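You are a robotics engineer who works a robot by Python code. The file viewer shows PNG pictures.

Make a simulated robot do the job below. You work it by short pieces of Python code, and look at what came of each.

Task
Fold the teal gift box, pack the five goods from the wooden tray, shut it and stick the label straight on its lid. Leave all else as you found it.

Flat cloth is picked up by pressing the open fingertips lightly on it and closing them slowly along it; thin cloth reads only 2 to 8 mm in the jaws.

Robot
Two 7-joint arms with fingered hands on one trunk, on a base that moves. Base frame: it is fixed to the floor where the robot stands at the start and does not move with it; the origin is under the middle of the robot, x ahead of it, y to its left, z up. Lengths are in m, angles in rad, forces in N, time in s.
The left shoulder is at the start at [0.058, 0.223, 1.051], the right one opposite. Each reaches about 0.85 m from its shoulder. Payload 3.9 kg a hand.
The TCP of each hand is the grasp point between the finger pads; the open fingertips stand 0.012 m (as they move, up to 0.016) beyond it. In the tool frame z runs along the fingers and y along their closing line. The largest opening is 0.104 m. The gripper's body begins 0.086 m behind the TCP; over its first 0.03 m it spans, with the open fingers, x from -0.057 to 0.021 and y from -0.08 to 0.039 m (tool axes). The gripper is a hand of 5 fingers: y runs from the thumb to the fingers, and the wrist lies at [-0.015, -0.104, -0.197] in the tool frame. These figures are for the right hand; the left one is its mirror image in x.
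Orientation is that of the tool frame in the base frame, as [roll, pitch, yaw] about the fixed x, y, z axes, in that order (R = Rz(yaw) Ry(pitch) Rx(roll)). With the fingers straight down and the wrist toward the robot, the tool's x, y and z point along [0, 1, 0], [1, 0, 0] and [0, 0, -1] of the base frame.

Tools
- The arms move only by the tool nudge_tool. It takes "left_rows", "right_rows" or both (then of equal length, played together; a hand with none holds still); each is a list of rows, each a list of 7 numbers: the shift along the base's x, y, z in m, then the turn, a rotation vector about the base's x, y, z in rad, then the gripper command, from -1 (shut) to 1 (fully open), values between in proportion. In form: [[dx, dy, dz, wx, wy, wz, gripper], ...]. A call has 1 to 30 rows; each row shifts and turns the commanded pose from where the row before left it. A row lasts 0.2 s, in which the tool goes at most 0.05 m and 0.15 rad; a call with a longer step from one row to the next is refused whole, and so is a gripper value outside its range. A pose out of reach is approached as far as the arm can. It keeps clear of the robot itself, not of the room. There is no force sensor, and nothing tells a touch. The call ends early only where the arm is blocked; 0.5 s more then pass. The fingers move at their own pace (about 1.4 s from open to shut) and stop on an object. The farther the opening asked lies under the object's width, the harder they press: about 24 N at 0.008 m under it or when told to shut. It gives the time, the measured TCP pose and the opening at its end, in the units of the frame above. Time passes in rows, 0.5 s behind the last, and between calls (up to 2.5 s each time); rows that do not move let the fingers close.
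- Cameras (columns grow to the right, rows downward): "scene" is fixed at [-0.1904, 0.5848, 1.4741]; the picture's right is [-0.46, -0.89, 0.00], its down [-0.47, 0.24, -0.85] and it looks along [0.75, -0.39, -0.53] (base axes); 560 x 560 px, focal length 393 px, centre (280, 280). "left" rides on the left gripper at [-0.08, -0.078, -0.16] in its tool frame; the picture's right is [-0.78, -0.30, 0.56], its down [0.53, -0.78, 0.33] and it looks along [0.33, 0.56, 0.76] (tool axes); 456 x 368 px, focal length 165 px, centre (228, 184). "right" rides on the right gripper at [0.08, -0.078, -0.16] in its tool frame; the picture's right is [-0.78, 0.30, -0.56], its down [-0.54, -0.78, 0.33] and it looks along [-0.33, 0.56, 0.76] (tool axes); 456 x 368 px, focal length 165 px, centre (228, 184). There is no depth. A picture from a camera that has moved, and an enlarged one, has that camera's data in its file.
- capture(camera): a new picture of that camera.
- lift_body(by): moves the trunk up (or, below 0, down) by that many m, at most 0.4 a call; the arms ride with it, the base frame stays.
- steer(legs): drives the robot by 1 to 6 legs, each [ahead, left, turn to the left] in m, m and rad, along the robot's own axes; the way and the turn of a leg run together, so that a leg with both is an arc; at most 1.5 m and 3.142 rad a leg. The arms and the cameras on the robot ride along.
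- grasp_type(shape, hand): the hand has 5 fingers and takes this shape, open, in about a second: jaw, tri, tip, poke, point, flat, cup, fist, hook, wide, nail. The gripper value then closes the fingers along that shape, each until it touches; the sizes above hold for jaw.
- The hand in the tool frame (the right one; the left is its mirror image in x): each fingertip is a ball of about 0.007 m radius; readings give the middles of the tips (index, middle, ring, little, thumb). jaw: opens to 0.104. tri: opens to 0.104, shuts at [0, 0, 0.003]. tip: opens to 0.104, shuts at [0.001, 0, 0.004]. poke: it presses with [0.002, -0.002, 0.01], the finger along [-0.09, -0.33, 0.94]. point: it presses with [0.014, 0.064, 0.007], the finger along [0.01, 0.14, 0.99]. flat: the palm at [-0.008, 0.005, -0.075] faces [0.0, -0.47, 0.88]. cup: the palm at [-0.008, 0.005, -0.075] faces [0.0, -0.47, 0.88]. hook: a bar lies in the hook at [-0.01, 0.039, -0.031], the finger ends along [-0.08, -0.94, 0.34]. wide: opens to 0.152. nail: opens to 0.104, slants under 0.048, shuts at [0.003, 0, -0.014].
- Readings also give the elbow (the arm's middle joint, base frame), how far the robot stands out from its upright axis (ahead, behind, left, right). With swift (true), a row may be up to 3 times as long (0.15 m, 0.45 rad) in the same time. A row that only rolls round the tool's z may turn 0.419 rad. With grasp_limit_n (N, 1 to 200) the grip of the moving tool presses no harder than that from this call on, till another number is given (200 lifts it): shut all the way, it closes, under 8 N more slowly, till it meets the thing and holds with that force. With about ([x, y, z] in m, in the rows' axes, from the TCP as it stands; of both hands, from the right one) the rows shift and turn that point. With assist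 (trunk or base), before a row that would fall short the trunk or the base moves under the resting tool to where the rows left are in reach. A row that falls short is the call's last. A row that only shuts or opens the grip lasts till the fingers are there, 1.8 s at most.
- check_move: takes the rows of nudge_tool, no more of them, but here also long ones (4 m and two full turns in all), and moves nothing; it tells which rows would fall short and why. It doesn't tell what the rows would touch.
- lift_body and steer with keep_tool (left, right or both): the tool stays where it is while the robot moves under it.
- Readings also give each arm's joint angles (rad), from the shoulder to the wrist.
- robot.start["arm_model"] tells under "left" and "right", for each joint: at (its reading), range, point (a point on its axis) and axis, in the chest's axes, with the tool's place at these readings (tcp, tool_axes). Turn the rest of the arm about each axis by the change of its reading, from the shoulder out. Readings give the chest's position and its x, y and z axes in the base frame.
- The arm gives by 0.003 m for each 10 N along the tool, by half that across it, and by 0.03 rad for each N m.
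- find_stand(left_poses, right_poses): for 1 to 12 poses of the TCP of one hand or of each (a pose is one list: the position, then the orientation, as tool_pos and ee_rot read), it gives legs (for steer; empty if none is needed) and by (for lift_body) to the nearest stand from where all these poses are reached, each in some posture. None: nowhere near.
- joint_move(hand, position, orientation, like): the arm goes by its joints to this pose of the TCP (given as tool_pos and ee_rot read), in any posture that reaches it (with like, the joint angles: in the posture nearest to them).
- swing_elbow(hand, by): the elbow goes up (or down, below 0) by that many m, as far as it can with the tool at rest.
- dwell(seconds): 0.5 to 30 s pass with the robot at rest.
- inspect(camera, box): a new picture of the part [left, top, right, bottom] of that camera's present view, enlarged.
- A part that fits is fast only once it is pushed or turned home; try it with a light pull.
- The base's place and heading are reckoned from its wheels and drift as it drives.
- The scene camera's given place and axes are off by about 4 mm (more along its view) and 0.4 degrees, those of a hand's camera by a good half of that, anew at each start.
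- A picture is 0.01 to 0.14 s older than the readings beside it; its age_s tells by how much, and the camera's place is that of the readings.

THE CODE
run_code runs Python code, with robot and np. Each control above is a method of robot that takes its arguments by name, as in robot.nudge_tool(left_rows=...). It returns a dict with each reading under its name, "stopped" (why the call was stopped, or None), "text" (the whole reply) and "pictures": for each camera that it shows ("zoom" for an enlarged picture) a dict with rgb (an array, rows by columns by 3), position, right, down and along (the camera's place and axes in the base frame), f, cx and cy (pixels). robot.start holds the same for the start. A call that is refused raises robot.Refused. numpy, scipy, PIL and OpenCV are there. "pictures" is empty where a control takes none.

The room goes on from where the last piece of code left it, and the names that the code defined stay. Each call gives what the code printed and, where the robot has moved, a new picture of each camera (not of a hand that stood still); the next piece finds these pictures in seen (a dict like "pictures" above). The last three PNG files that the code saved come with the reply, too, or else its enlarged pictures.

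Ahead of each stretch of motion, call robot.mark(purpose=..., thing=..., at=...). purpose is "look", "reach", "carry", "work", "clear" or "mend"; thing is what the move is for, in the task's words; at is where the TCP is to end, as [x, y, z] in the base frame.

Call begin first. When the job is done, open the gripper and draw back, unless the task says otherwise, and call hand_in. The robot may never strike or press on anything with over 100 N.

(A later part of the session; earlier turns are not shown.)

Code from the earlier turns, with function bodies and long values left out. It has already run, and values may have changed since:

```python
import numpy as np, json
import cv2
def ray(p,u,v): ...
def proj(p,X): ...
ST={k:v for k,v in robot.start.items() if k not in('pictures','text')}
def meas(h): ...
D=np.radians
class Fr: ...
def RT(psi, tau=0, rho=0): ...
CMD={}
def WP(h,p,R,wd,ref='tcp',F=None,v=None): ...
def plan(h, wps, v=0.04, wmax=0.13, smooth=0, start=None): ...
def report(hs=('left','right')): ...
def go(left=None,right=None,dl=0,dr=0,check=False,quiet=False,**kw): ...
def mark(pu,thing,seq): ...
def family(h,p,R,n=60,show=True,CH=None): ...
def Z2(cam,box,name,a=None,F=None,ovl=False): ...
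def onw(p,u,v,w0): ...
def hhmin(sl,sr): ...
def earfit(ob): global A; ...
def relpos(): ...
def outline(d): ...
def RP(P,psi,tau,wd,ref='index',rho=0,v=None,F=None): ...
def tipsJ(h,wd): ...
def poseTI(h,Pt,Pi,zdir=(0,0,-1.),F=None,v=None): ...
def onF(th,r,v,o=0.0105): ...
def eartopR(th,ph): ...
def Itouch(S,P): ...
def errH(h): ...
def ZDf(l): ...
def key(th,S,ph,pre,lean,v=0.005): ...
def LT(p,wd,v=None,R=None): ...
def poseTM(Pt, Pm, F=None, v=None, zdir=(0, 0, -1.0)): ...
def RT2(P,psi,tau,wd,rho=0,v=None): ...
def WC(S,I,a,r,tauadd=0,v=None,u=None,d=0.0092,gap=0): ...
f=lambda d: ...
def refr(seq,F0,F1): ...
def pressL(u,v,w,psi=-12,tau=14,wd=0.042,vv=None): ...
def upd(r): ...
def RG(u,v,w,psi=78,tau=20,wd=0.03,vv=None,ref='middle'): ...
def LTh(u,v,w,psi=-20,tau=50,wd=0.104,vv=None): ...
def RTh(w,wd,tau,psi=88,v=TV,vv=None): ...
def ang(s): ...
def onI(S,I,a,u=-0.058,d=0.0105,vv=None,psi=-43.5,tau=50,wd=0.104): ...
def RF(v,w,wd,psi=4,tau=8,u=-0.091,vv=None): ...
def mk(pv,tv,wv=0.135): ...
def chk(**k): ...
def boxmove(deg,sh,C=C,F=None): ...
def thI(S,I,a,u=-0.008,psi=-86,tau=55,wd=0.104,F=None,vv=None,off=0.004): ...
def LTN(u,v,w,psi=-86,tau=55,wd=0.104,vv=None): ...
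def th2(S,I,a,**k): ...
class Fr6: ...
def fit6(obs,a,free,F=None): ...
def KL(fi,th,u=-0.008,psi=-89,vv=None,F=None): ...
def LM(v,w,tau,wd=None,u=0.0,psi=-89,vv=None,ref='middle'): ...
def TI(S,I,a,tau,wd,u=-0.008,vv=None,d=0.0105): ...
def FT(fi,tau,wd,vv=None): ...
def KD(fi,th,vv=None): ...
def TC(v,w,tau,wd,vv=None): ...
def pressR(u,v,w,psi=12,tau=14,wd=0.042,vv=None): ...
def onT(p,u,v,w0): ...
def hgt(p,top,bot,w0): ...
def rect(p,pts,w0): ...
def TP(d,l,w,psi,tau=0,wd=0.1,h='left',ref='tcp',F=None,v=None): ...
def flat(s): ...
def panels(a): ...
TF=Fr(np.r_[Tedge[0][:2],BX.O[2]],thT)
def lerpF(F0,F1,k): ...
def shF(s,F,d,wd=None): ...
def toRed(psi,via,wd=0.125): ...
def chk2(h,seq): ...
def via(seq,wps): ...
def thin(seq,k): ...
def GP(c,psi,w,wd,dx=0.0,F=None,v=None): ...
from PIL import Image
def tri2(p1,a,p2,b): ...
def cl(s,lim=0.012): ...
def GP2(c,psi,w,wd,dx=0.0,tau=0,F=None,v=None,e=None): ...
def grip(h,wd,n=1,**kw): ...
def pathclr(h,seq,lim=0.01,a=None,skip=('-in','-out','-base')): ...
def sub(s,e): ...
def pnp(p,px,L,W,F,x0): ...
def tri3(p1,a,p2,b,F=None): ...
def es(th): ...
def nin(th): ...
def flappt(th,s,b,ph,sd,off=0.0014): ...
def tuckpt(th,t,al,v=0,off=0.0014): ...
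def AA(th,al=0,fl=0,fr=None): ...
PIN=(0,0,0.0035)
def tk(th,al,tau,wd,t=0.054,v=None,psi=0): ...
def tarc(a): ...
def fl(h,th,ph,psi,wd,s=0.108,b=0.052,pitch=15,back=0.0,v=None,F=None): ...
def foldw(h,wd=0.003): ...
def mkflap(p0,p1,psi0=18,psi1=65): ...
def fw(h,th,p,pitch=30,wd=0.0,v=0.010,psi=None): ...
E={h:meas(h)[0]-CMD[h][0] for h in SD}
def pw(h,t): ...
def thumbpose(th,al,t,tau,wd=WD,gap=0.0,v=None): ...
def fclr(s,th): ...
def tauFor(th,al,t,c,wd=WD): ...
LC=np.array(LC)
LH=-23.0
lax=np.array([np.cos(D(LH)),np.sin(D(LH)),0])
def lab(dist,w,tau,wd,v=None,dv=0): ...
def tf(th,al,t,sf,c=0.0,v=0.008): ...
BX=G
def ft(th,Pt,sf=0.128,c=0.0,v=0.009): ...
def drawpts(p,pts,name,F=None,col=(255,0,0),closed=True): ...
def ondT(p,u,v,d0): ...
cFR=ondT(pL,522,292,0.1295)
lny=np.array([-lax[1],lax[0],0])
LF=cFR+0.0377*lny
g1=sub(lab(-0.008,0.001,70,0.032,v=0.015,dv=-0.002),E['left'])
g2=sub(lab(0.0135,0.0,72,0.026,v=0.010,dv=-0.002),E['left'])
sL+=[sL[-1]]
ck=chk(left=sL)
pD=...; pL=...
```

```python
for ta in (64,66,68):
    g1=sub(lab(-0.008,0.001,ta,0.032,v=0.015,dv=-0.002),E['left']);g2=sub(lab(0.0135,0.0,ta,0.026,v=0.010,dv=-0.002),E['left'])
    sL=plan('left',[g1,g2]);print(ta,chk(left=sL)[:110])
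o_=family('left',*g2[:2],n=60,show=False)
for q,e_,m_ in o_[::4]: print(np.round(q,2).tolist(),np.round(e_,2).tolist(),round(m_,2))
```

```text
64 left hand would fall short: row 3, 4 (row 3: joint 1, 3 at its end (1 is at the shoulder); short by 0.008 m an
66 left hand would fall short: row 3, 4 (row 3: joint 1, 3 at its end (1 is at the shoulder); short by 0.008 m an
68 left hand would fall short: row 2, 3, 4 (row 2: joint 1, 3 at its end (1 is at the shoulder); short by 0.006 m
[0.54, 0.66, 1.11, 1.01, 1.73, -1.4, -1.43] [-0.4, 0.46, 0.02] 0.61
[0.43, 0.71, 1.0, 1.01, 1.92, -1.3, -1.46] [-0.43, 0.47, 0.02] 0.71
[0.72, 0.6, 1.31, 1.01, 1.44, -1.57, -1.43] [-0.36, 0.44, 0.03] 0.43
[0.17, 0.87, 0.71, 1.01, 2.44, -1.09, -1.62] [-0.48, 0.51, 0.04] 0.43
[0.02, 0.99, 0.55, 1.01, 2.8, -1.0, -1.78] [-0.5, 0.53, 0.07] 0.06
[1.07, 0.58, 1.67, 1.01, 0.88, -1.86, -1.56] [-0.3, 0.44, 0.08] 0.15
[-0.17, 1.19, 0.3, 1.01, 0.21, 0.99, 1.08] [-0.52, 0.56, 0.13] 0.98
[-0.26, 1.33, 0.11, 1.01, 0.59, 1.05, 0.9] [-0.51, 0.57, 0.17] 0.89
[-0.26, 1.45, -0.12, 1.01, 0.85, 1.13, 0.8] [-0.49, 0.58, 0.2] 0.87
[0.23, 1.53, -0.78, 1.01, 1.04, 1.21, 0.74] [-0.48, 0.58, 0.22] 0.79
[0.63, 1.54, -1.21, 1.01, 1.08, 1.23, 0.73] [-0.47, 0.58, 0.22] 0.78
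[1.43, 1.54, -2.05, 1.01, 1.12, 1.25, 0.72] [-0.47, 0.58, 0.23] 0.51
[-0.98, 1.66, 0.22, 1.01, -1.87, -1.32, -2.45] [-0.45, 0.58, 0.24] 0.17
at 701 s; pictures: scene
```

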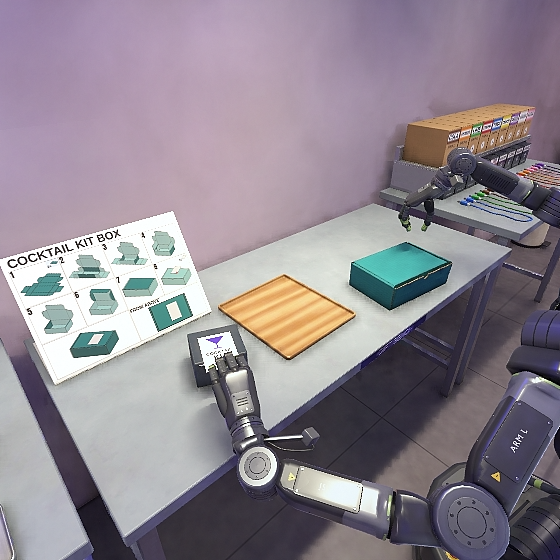

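```python
def lab2(dist,w,tau,wd,dy,v=None,dv=0): return WP('left',LF+dist*lax+[0,0,w]+dv*lny,RT(LH+dy,tau),wd,PIN,F=TF,v=v)
for dy in (6,10,14):
  for ta in (66,72):
    g1=sub(lab2(-0.008,0.001,ta,0.032,dy*0.8,v=0.015,dv=-0.002),E['left']);g2=sub(lab2(0.0135,0.0,ta,0.026,dy,v=0.010,dv=-0.002),E['left'])
    sL=plan('left',[g1,g2]);c_=chk(left=sL)
    back=plan('left',[lab2(0.0,0.05,ta,0,dy,v=0.03),WP('left',[-0.06,0.40,0.17],RT(0,72),0.0,v=0.048),WP('left',[-0.05,0.1,0.16],RT(dy,72),0.0,v=0.048),WP('left',[-0.045,-0.022,0.11],RT(dy,72),0.0,v=0.048)],start=sL[-1])
    print(dy,ta,c_[:60],'|',chk2('left',sL+back)[:120] if 'every row' in c_ else '')
```

```text
6 66 every row is in reach | every row is in reach
6 72 left hand would fall short: row 3, 4 (row 3: joint 1, 3 at i | 
10 66 every row is in reach | every row is in reach
10 72 left hand would fall short: row 4 (row 4: joint 1, 3 at its  | 
14 66 every row is in reach | every row is in reach
14 72 every row is in reach | left hand would fall short: row 11, 12, 13, 14, 15, 16, 17, 18, 19, 20, 21, 22 (row 11: joint 3 at its end (1 is at the
at 701 s; pictures: scene
```

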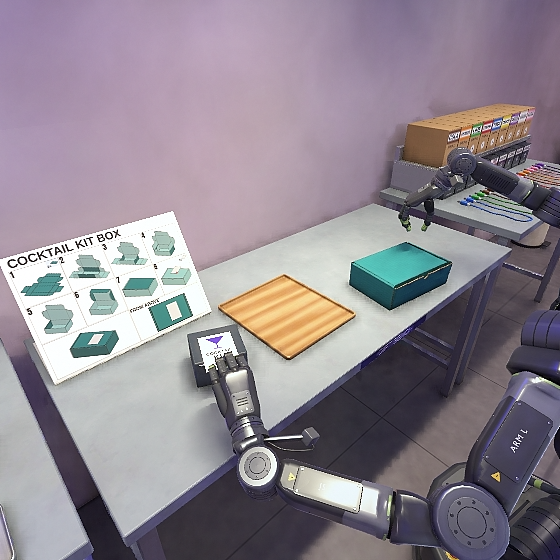

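```python
DY=8
g1=sub(lab2(-0.008,0.001,66,0.032,6,v=0.015,dv=-0.002),E['left']);g2=sub(lab2(0.0135,0.0,66,0.026,DY,v=0.010,dv=-0.002),E['left'])
sL=plan('left',[g1,g2]);sL+=[sL[-1]]
ck=chk(left=sL);print(len(sL),ck)
def tipsLab():
    p,R=meas('left');return [np.round([(TF.b(p+R@np.array(t))-LF)@lax,(TF.b(p+R@np.array(t))-LF)@lny,(TF.b(p+R@np.array(t))-LF)[2]],4).tolist() for t in ST['left_fingertips']]
if 'every row' in ck:
    go(left=sL,quiet=True,grasp_limit_n=10);report(('left',));print(tipsLab())
    pL=Z2('left',[195,165,295,246],'l.png');pD=Z2('scene',[183,322,253,392],'d.png')
```

```text
5 every row is in reach
left tcp [-0.0739  0.6591  0.0739] err mm [-0.2 -4.7 -0.2] rot deg [-0.2  0.2  0.2] w 0.026 elbow [-0.541  0.526  0.075] q [2.971, 2.18, -2.531, 1.243, -0.244, 0.717, 1.29]
    idx [-0.063   0.6516  0.0903] mid [-0.0615  0.6684  0.0901] thumb [-0.0785  0.6595  0.0589]
t 702.1 chest [0.0143, -0.2879, 1.0571]
[[0.021, -0.0052, 0.017], [0.018, 0.0113, 0.0169], [0.0126, 0.028, 0.0193], [0.001, 0.0401, 0.0255], [0.004, -0.0017, -0.0144]]
at 702 s; pictures: scene, left, l.png, d.png
```

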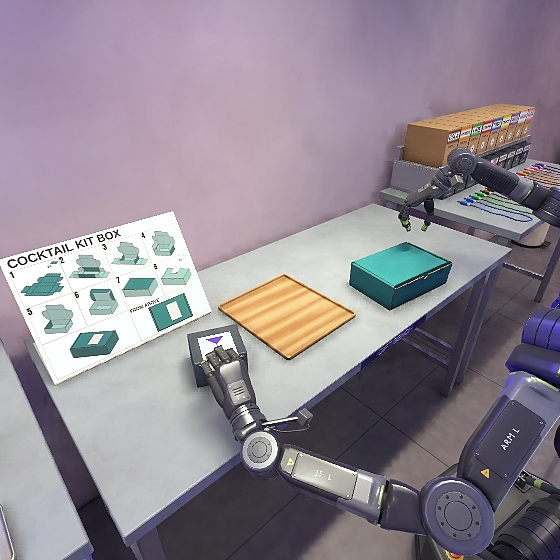

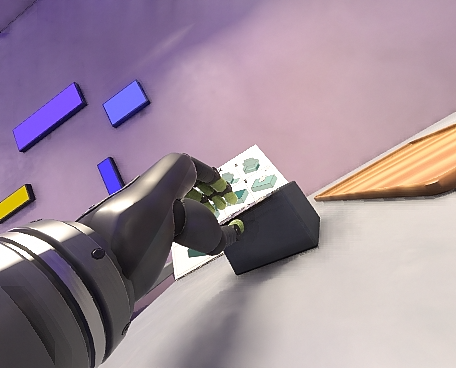

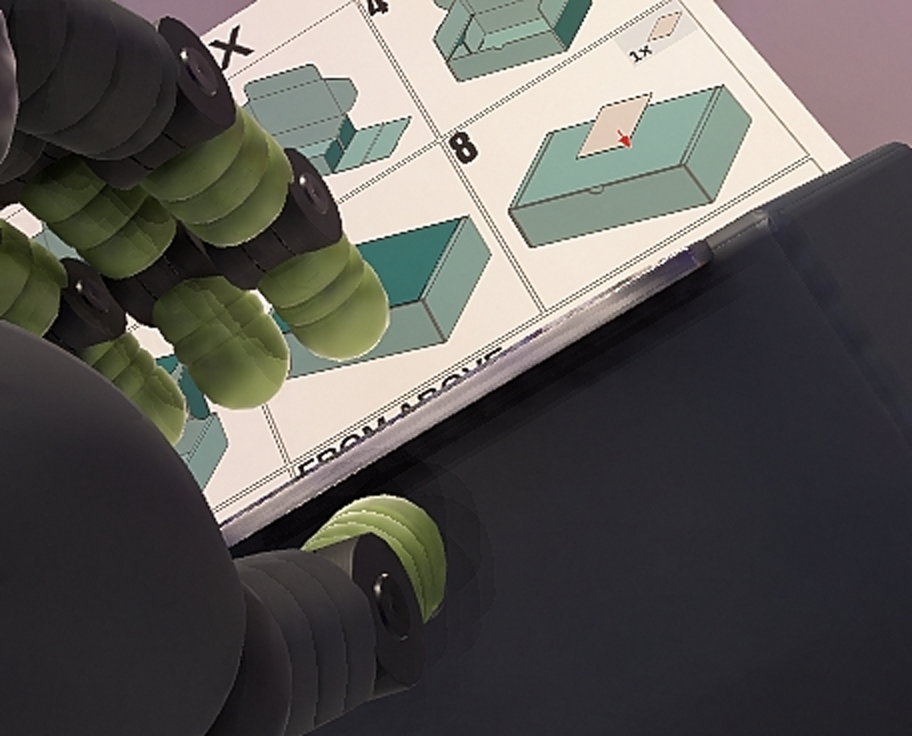

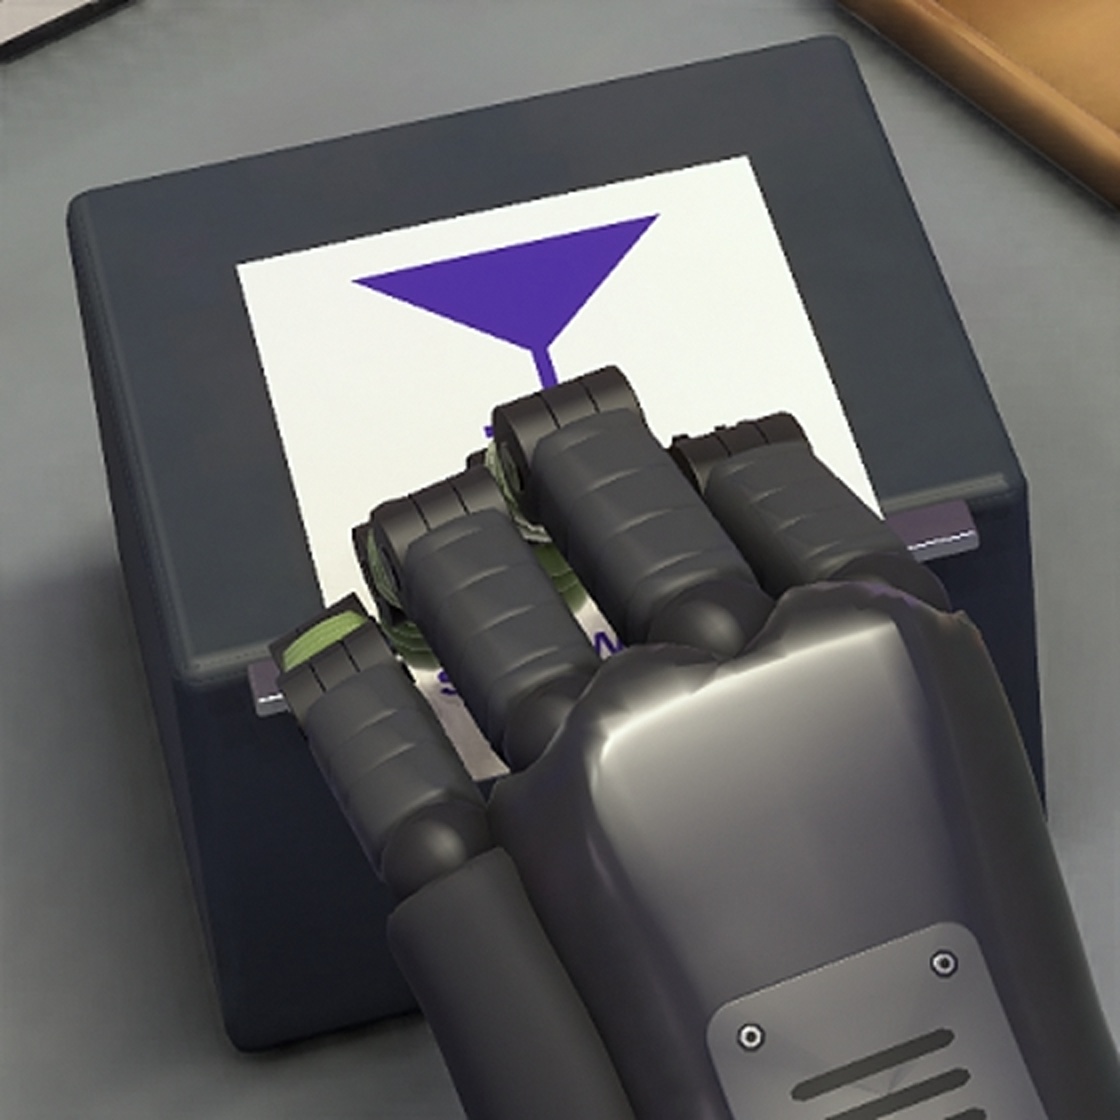

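```python
grip('left',0.0,grasp_limit_n=10);print(ST['left_width'],ST['left_fingertips'],tipsLab())
pL=Z2('left',[195,165,295,246],'l.png');pD=Z2('scene',[183,322,253,392],'d.png')
```

```text
0.0001 [[-0.006, 0.0035, 0.0034], [0.0114, 0.0046, 0.0047], [0.0284, 0.0029, 0.0004], [0.0428, 0.0016, -0.0119], [0.0007, -0.008, 0.0036]] [[0.0127, -0.0053, 0.005], [0.012, 0.0121, 0.0054], [0.005, 0.0283, 0.0056], [-0.0086, 0.041, 0.0094], [0.0074, 0.0007, -0.0056]]
at 704 s; pictures: scene, left, l.png, d.png
```

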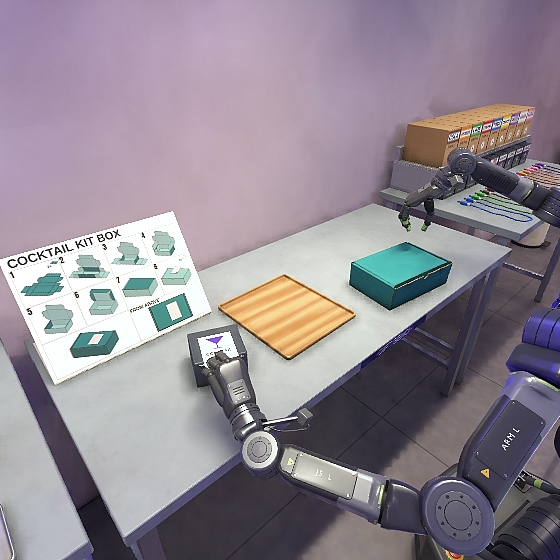

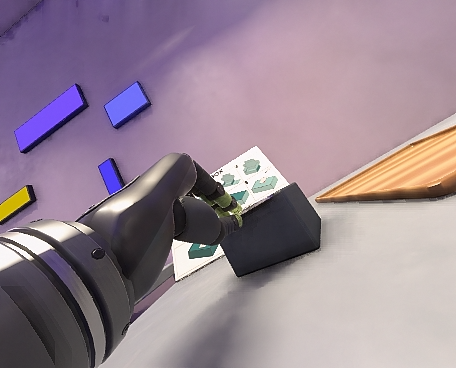

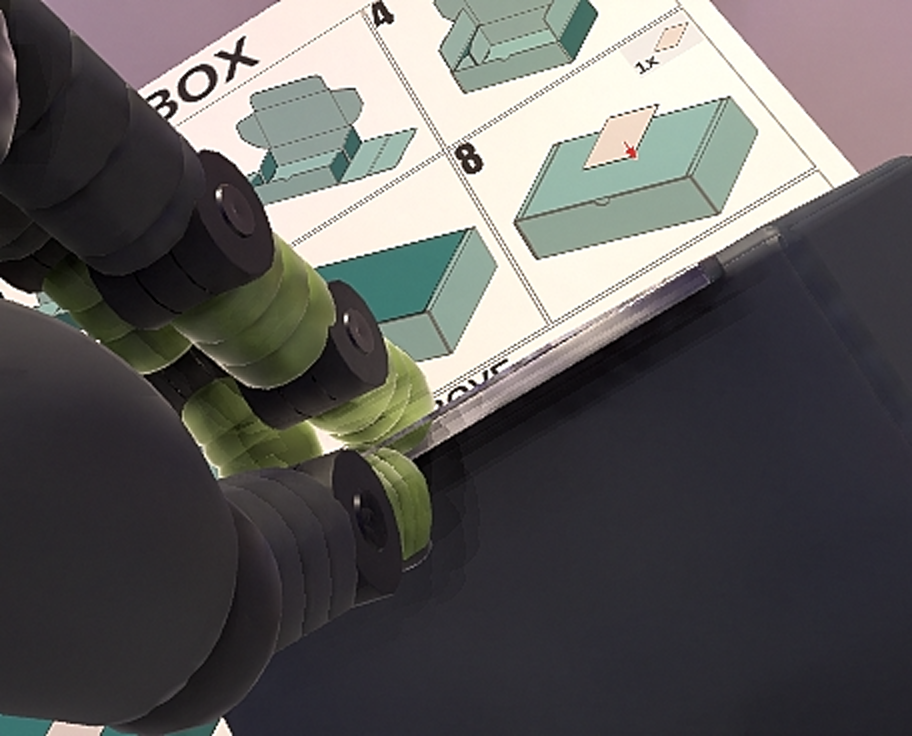

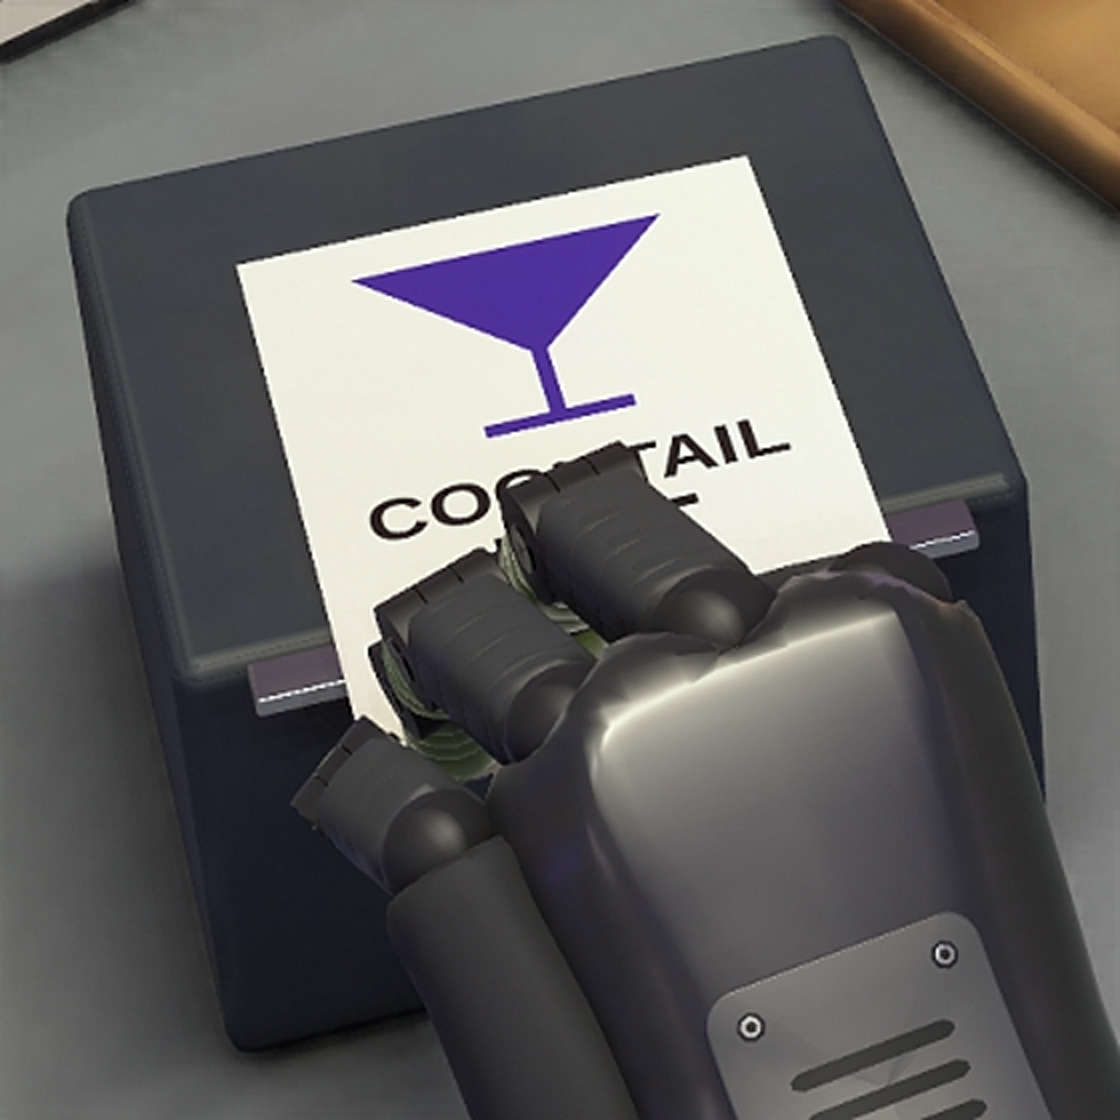

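```python
cur=tuple(CMD['left'])
def mv(s,dT,R=None,v=None): return (s[0]+TF.R@np.array(dT,float),s[1] if R is None else R,s[2],v)
sL=plan('left',[mv(cur,-0.007*lax+[0,0,0.014],v=0.004)]);sL+=[sL[-1]]
ck=chk(left=sL);print(ck)
mark('carry','label',[WP('left',[-0.045,-0.022,0.11],RT(DY,72),0.0)])
if 'every row' in ck:
    go(left=sL,quiet=True);report(('left',));print(ST['left_fingertips'],tipsLab())
    pL=Z2('left',[195,165,295,246],'l.png');pD=Z2('scene',[183,322,253,392],'d.png')
```

```text
every row is in reach
left tcp [-0.0787  0.6599  0.0889] err mm [ 1.7 -5.7  0.8] rot deg [-0.   0.2  0.1] w 0.0001 elbow [-0.55   0.53   0.085] q [2.918, 2.166, -2.485, 1.281, -0.236, 0.7, 1.314]
    idx [-0.0752  0.6533  0.089 ] mid [-0.0712  0.6704  0.0912] thumb [-0.0786  0.6605  0.0801]
t 705.4 chest [0.0142, -0.288, 1.0571]
[[-0.0061, 0.0019, 0.0039], [0.0114, 0.0046, 0.0047], [0.0269, 0.0017, -0.0007], [0.0428, 0.0016, -0.0119], [0.0007, -0.008, 0.0036]] [[0.0088, -0.0068, 0.0158], [0.0082, 0.0107, 0.0179], [-0.0001, 0.0252, 0.0175], [-0.0124, 0.0395, 0.022], [0.0036, -0.0007, 0.0069]]
at 705 s; pictures: scene, left, l.png, d.png
```

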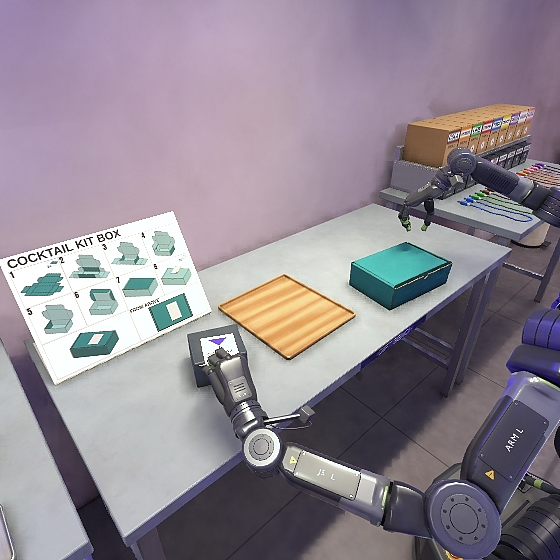

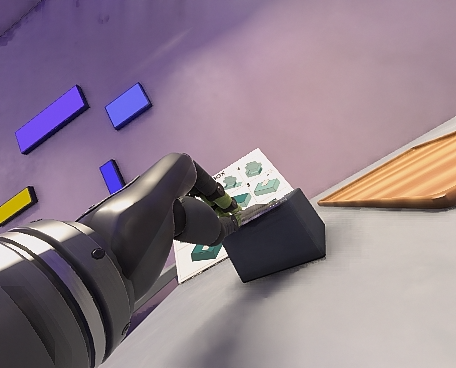

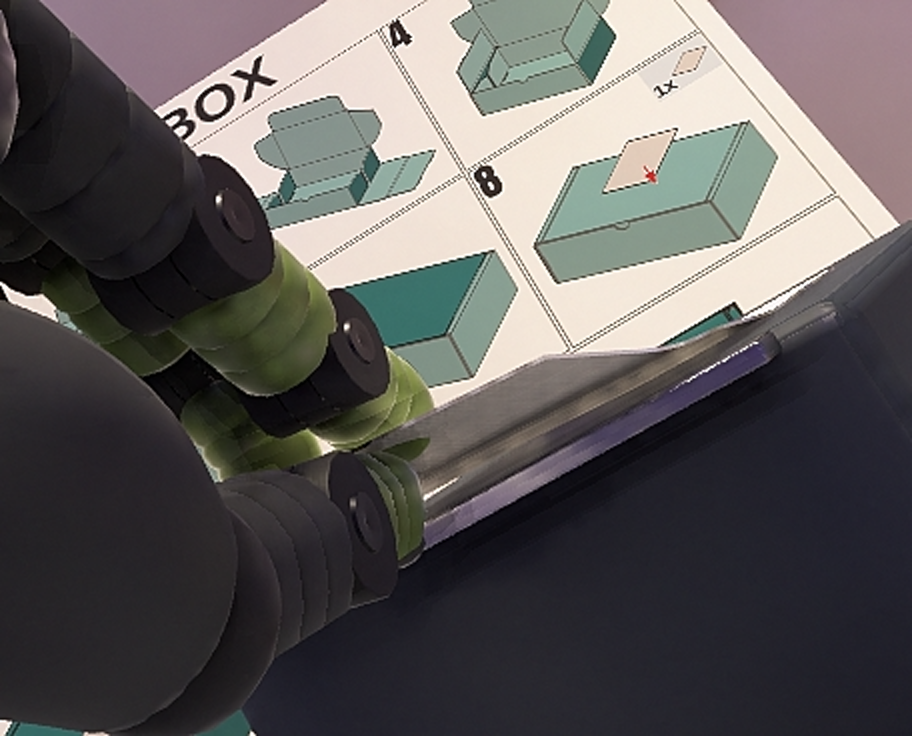

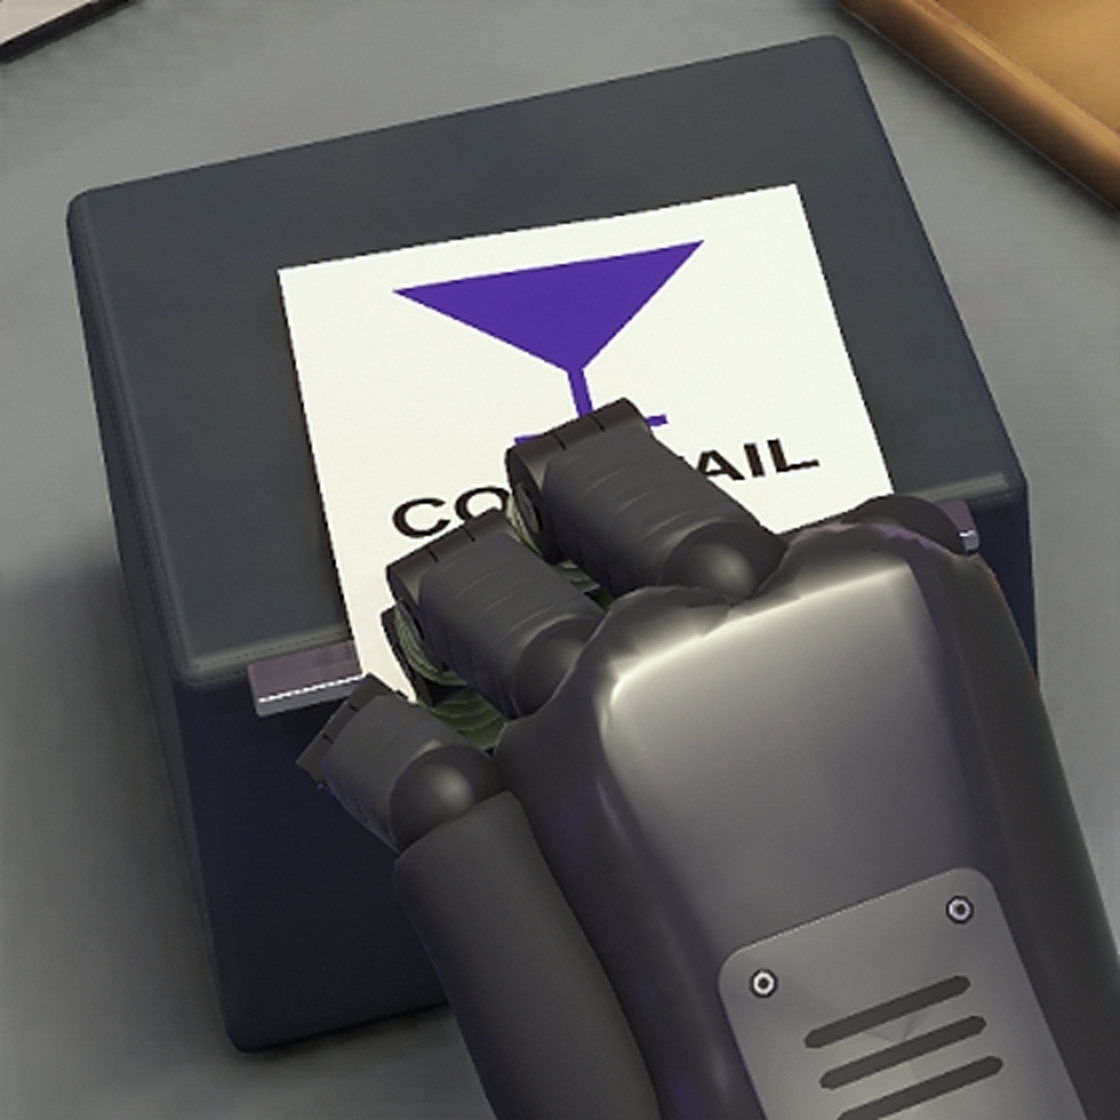

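```python
cur=tuple(CMD['left'])
sL=plan('left',[mv(cur,-0.012*lax+[0,0,0.035],v=0.012),mv(cur,-0.016*lax+[0,-0.03,0.075],v=0.02)],smooth=1);sL+=[sL[-1]]
ck=chk(left=sL);print(ck)
if 'every row' in ck:
    go(left=sL,quiet=True);report(('left',));print(ST['left_fingertips'])
    pL=Z2('left',[195,160,335,273],'l.png');pD=Z2('scene',[180,280,280,380],'d.png')
```

```text
every row is in reach
left tcp [-0.0904  0.6346  0.1618] err mm [ 1.5 -5.5 -1.3] rot deg [-0.   0.3  0.1] w 0.0001 elbow [-0.582  0.543  0.125] q [2.625, 2.098, -2.25, 1.532, -0.152, 0.518, 1.401]
    idx [-0.0869  0.628   0.1619] mid [-0.0828  0.6452  0.1641] thumb [-0.0912  0.6353  0.1546]
t 707.0 chest [0.0142, -0.2881, 1.0567]
[[-0.0061, 0.0019, 0.0039], [0.0114, 0.0046, 0.0047], [0.0264, -0.0011, -0.0018], [0.0428, 0.0016, -0.0119], [0.0006, -0.0069, 0.0021]]
at 707 s; pictures: scene, left, l.png, d.png
```

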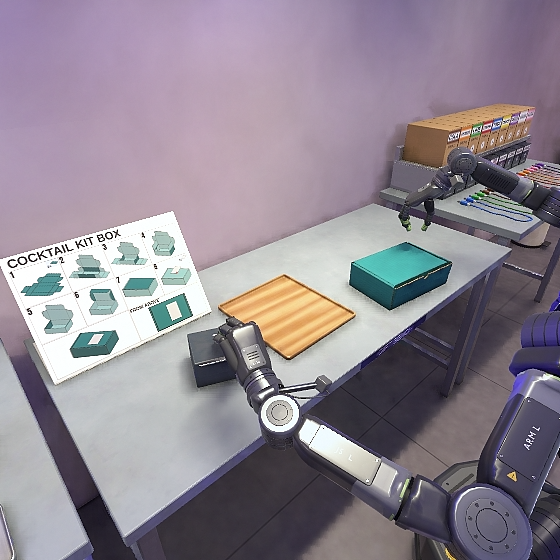

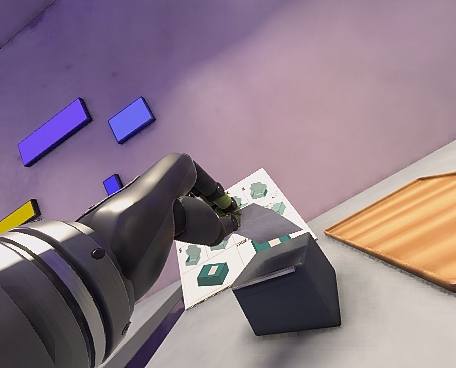

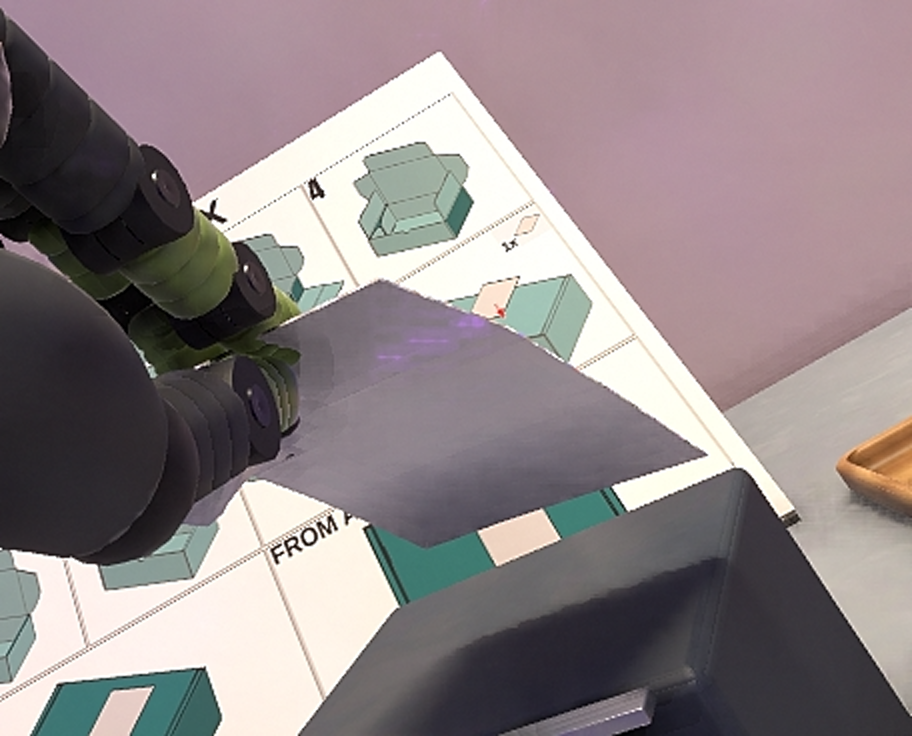

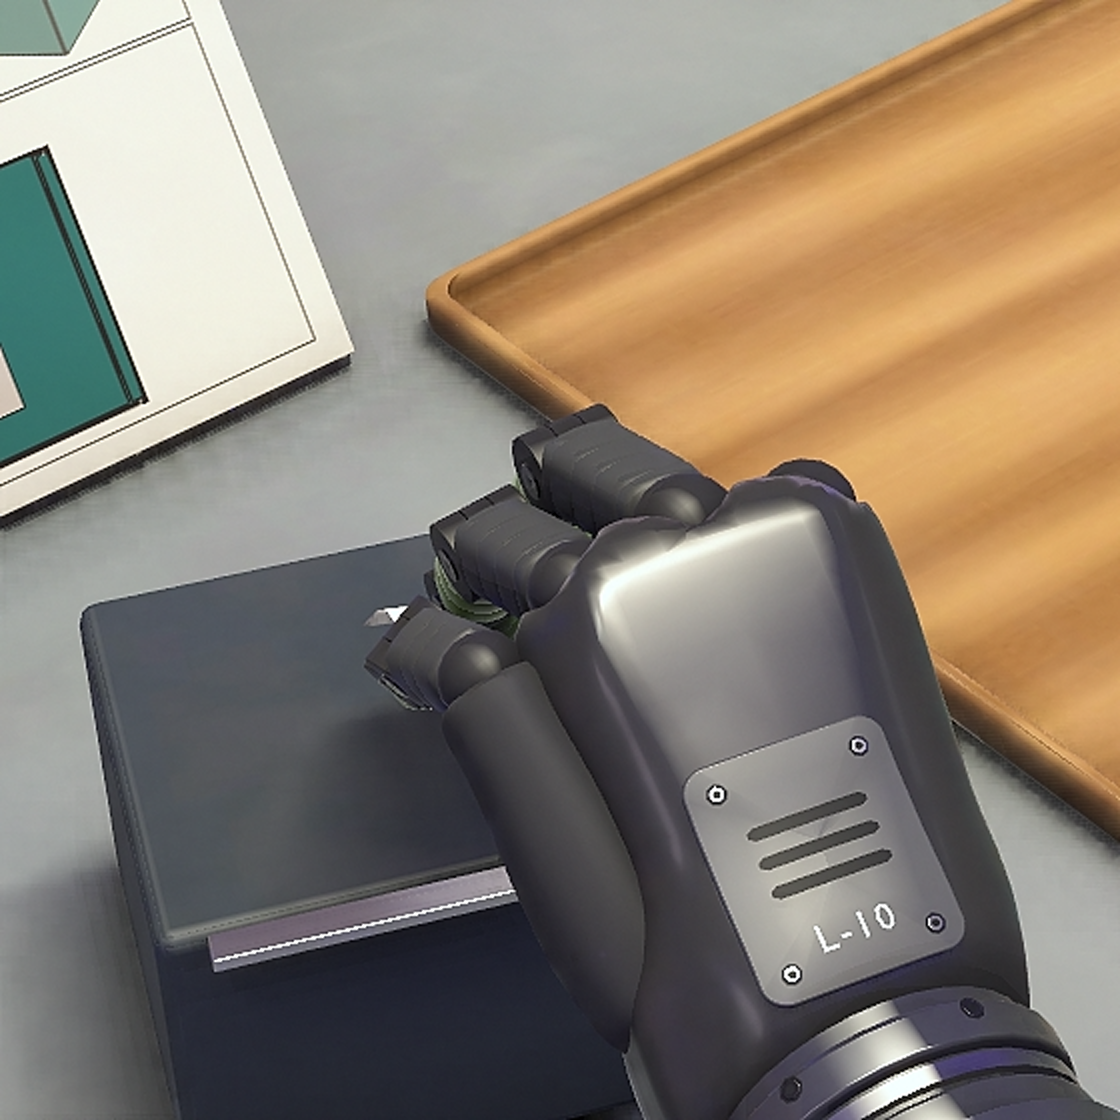

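```python
pC=Z2('scene',[143,291,197,336],'c.png')
pR=Z2('right',[40,85,270,320],'r.png')
```

```text
at 707 s; pictures: c.png, r.png
```

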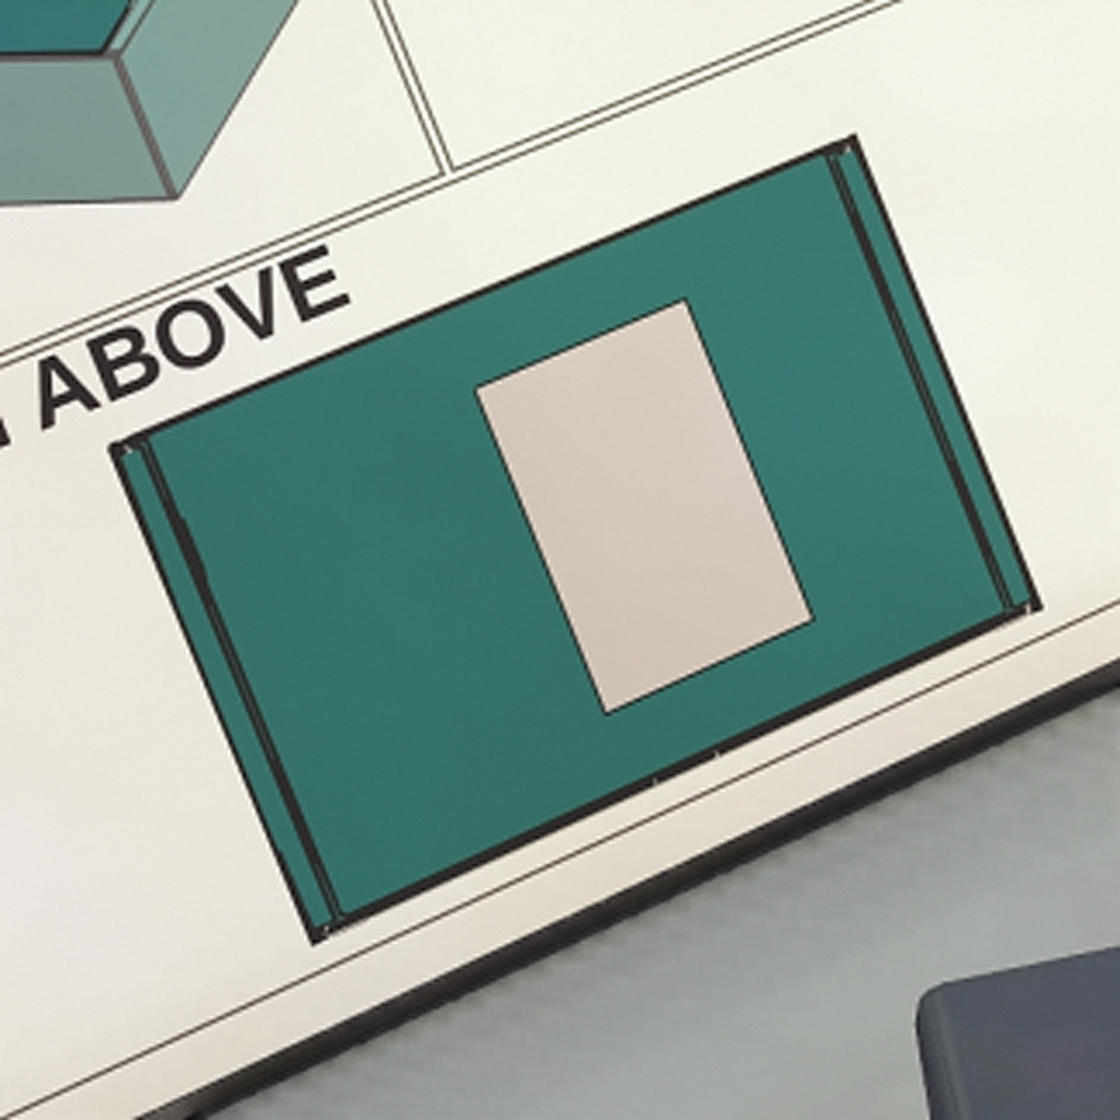

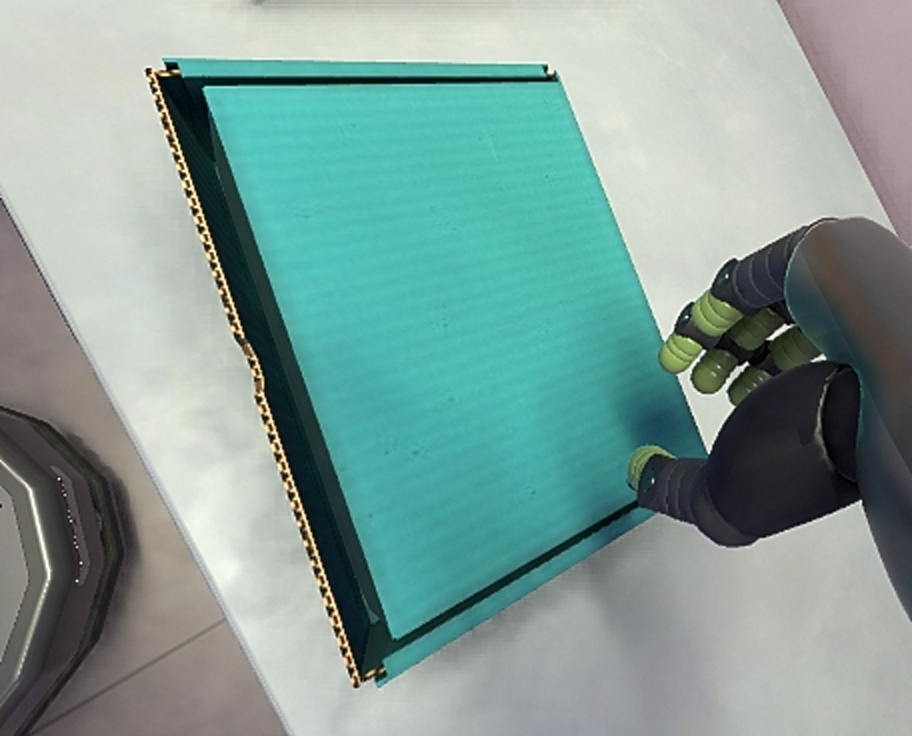

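```python
Hm=cv2.getPerspectiveTransform(np.float32([(111,446),(855,136),(1040,606),(315,942)]),np.float32([(0.086,0.1325),(0.086,-0.1325),(-0.086,-0.1325),(-0.086,0.1325)]))
lc=cv2.perspectiveTransform(np.float32([[(475,389),(685,298),(814,619),(607,714)]]),Hm)[0];print(np.round(lc,4).tolist(),np.round(lc.mean(0),4))
print('R lid corners',np.round([onw(pR,*q,0.082) for q in [(203,87),(393,640),(561,83)]],4).tolist())
print('R wall corners',np.round([onw(pR,*q,0.083) for q in [(162,59),(379,686),(548,66)]],4).tolist())
pS=Z2('scene',[345,225,465,335],'s.png')
```

```text
[[0.057500001043081284, 0.01850000023841858], [0.057999998331069946, -0.0575999990105629], [-0.05779999867081642, -0.057999998331069946], [-0.057999998331069946, 0.018200000748038292]] [-0.0001 -0.0197]
R lid corners [[-0.0699, 0.1162, 0.082], [-0.0722, -0.1193, 0.082], [0.0933, 0.1155, 0.082]]
R wall corners [[-0.0794, 0.1282, 0.083], [-0.0807, -0.1311, 0.083], [0.0887, 0.126, 0.083]]
at 707 s; pictures: s.png
```

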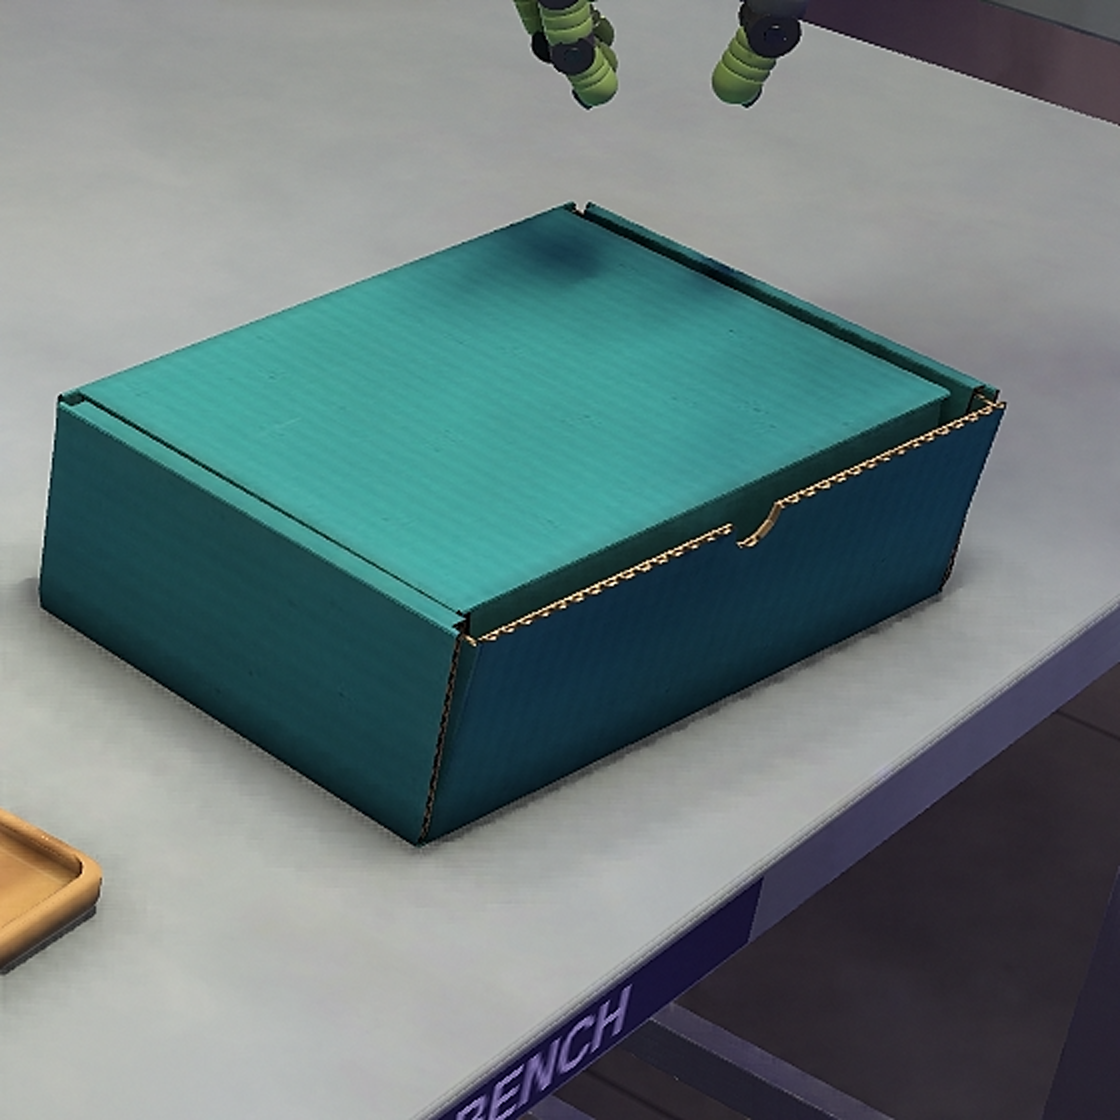

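```python
BX=Fr(BX.w([0.002,-0.0016,0]),BX.th-D(0.4));NB=BX
def LP_(u,v,w,psi,tau,rho=0,vv=None): return WP('left',[u,v,w],RT(psi,tau,rho),0.0,PIN,v=vv)
def carryL(t1,t2):
    W_=[LP_(-0.075,0.48,0.185,2,t1,vv=0.04),LP_(-0.04,0.25,0.195,8,t2,vv=0.045),LP_(-0.025,0.05,0.19,11,78,vv=0.04),LP_(-0.022,-0.018,0.178,11,80,vv=0.025)]
    s=plan('left',W_,smooth=1);return s+[s[-1]]
sR=plan('right',[WP('right',[0.07,-0.125,0.18],RT(40,-5),0.03,v=0.02)])
for t1,t2 in ((66,70),(60,65),(70,76)):
    sL=carryL(t1,t2);print(t1,t2,len(sL),chk(left=sL,right=sR))
print(hhmin(sL[-1],sR[-1]))
```

```text
66 70 19 every row is in reach
60 65 19 every row is in reach
70 76 19 every row is in reach
(np.float64(0.117), np.str_('index'), np.str_('index'))
at 707 s; pictures: scene
```

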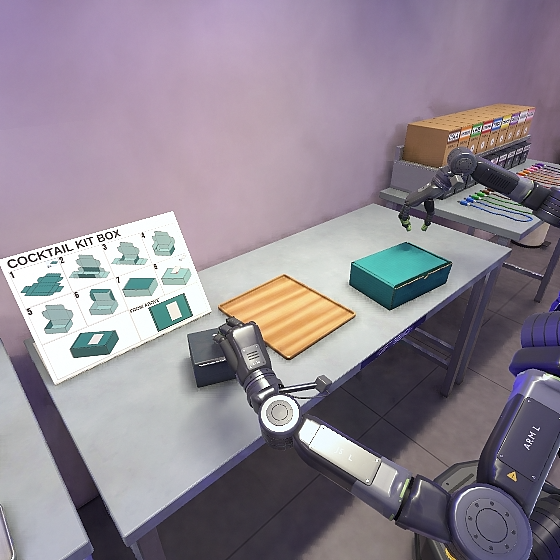

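```python
go(left=sL,right=sR);print(ST['left_fingertips'])
pL=Z2('left',[195,150,355,279],'l.png');pR=Z2('right',[40,70,280,300],'r.png');pS=Z2('scene',[345,200,465,320],'s.png')
```

```text
left tcp [-0.0222 -0.0216  0.1791] err mm [ 3.1 -2.9  0.5] rot deg [0.2 0.1 0.2] w 0.0001 elbow [-0.234  0.253  0.082] q [1.194, 0.12, -1.459, 1.778, -1.035, -1.733, 1.326]
    idx [-0.017  -0.0267  0.1803] mid [-0.0194 -0.0101  0.1839] thumb [-0.0216 -0.0213  0.1724]
right tcp [ 0.0698 -0.1291  0.1813] err mm [-0.2 -4.1  1.3] rot deg [0.2 0.  0.3] w 0.0285 elbow [-0.238 -0.329  0.275] q [1.799, 0.419, -1.169, 1.054, 1.475, -1.41, -0.127]
    idx [ 0.0822 -0.1101  0.1757] mid [ 0.0927 -0.1232  0.1757] thumb [ 0.0521 -0.1438  0.1804]
t 712.8 chest [0.0163, -0.2924, 1.057]
[[-0.0061, 0.0019, 0.0039], [0.0107, 0.0056, 0.0041], [0.0264, -0.0011, -0.0018], [0.0428, 0.0016, -0.0119], [0.0001, -0.0065, 0.0019]]
at 713 s; pictures: scene, right, left, l.png, r.png, s.png
```

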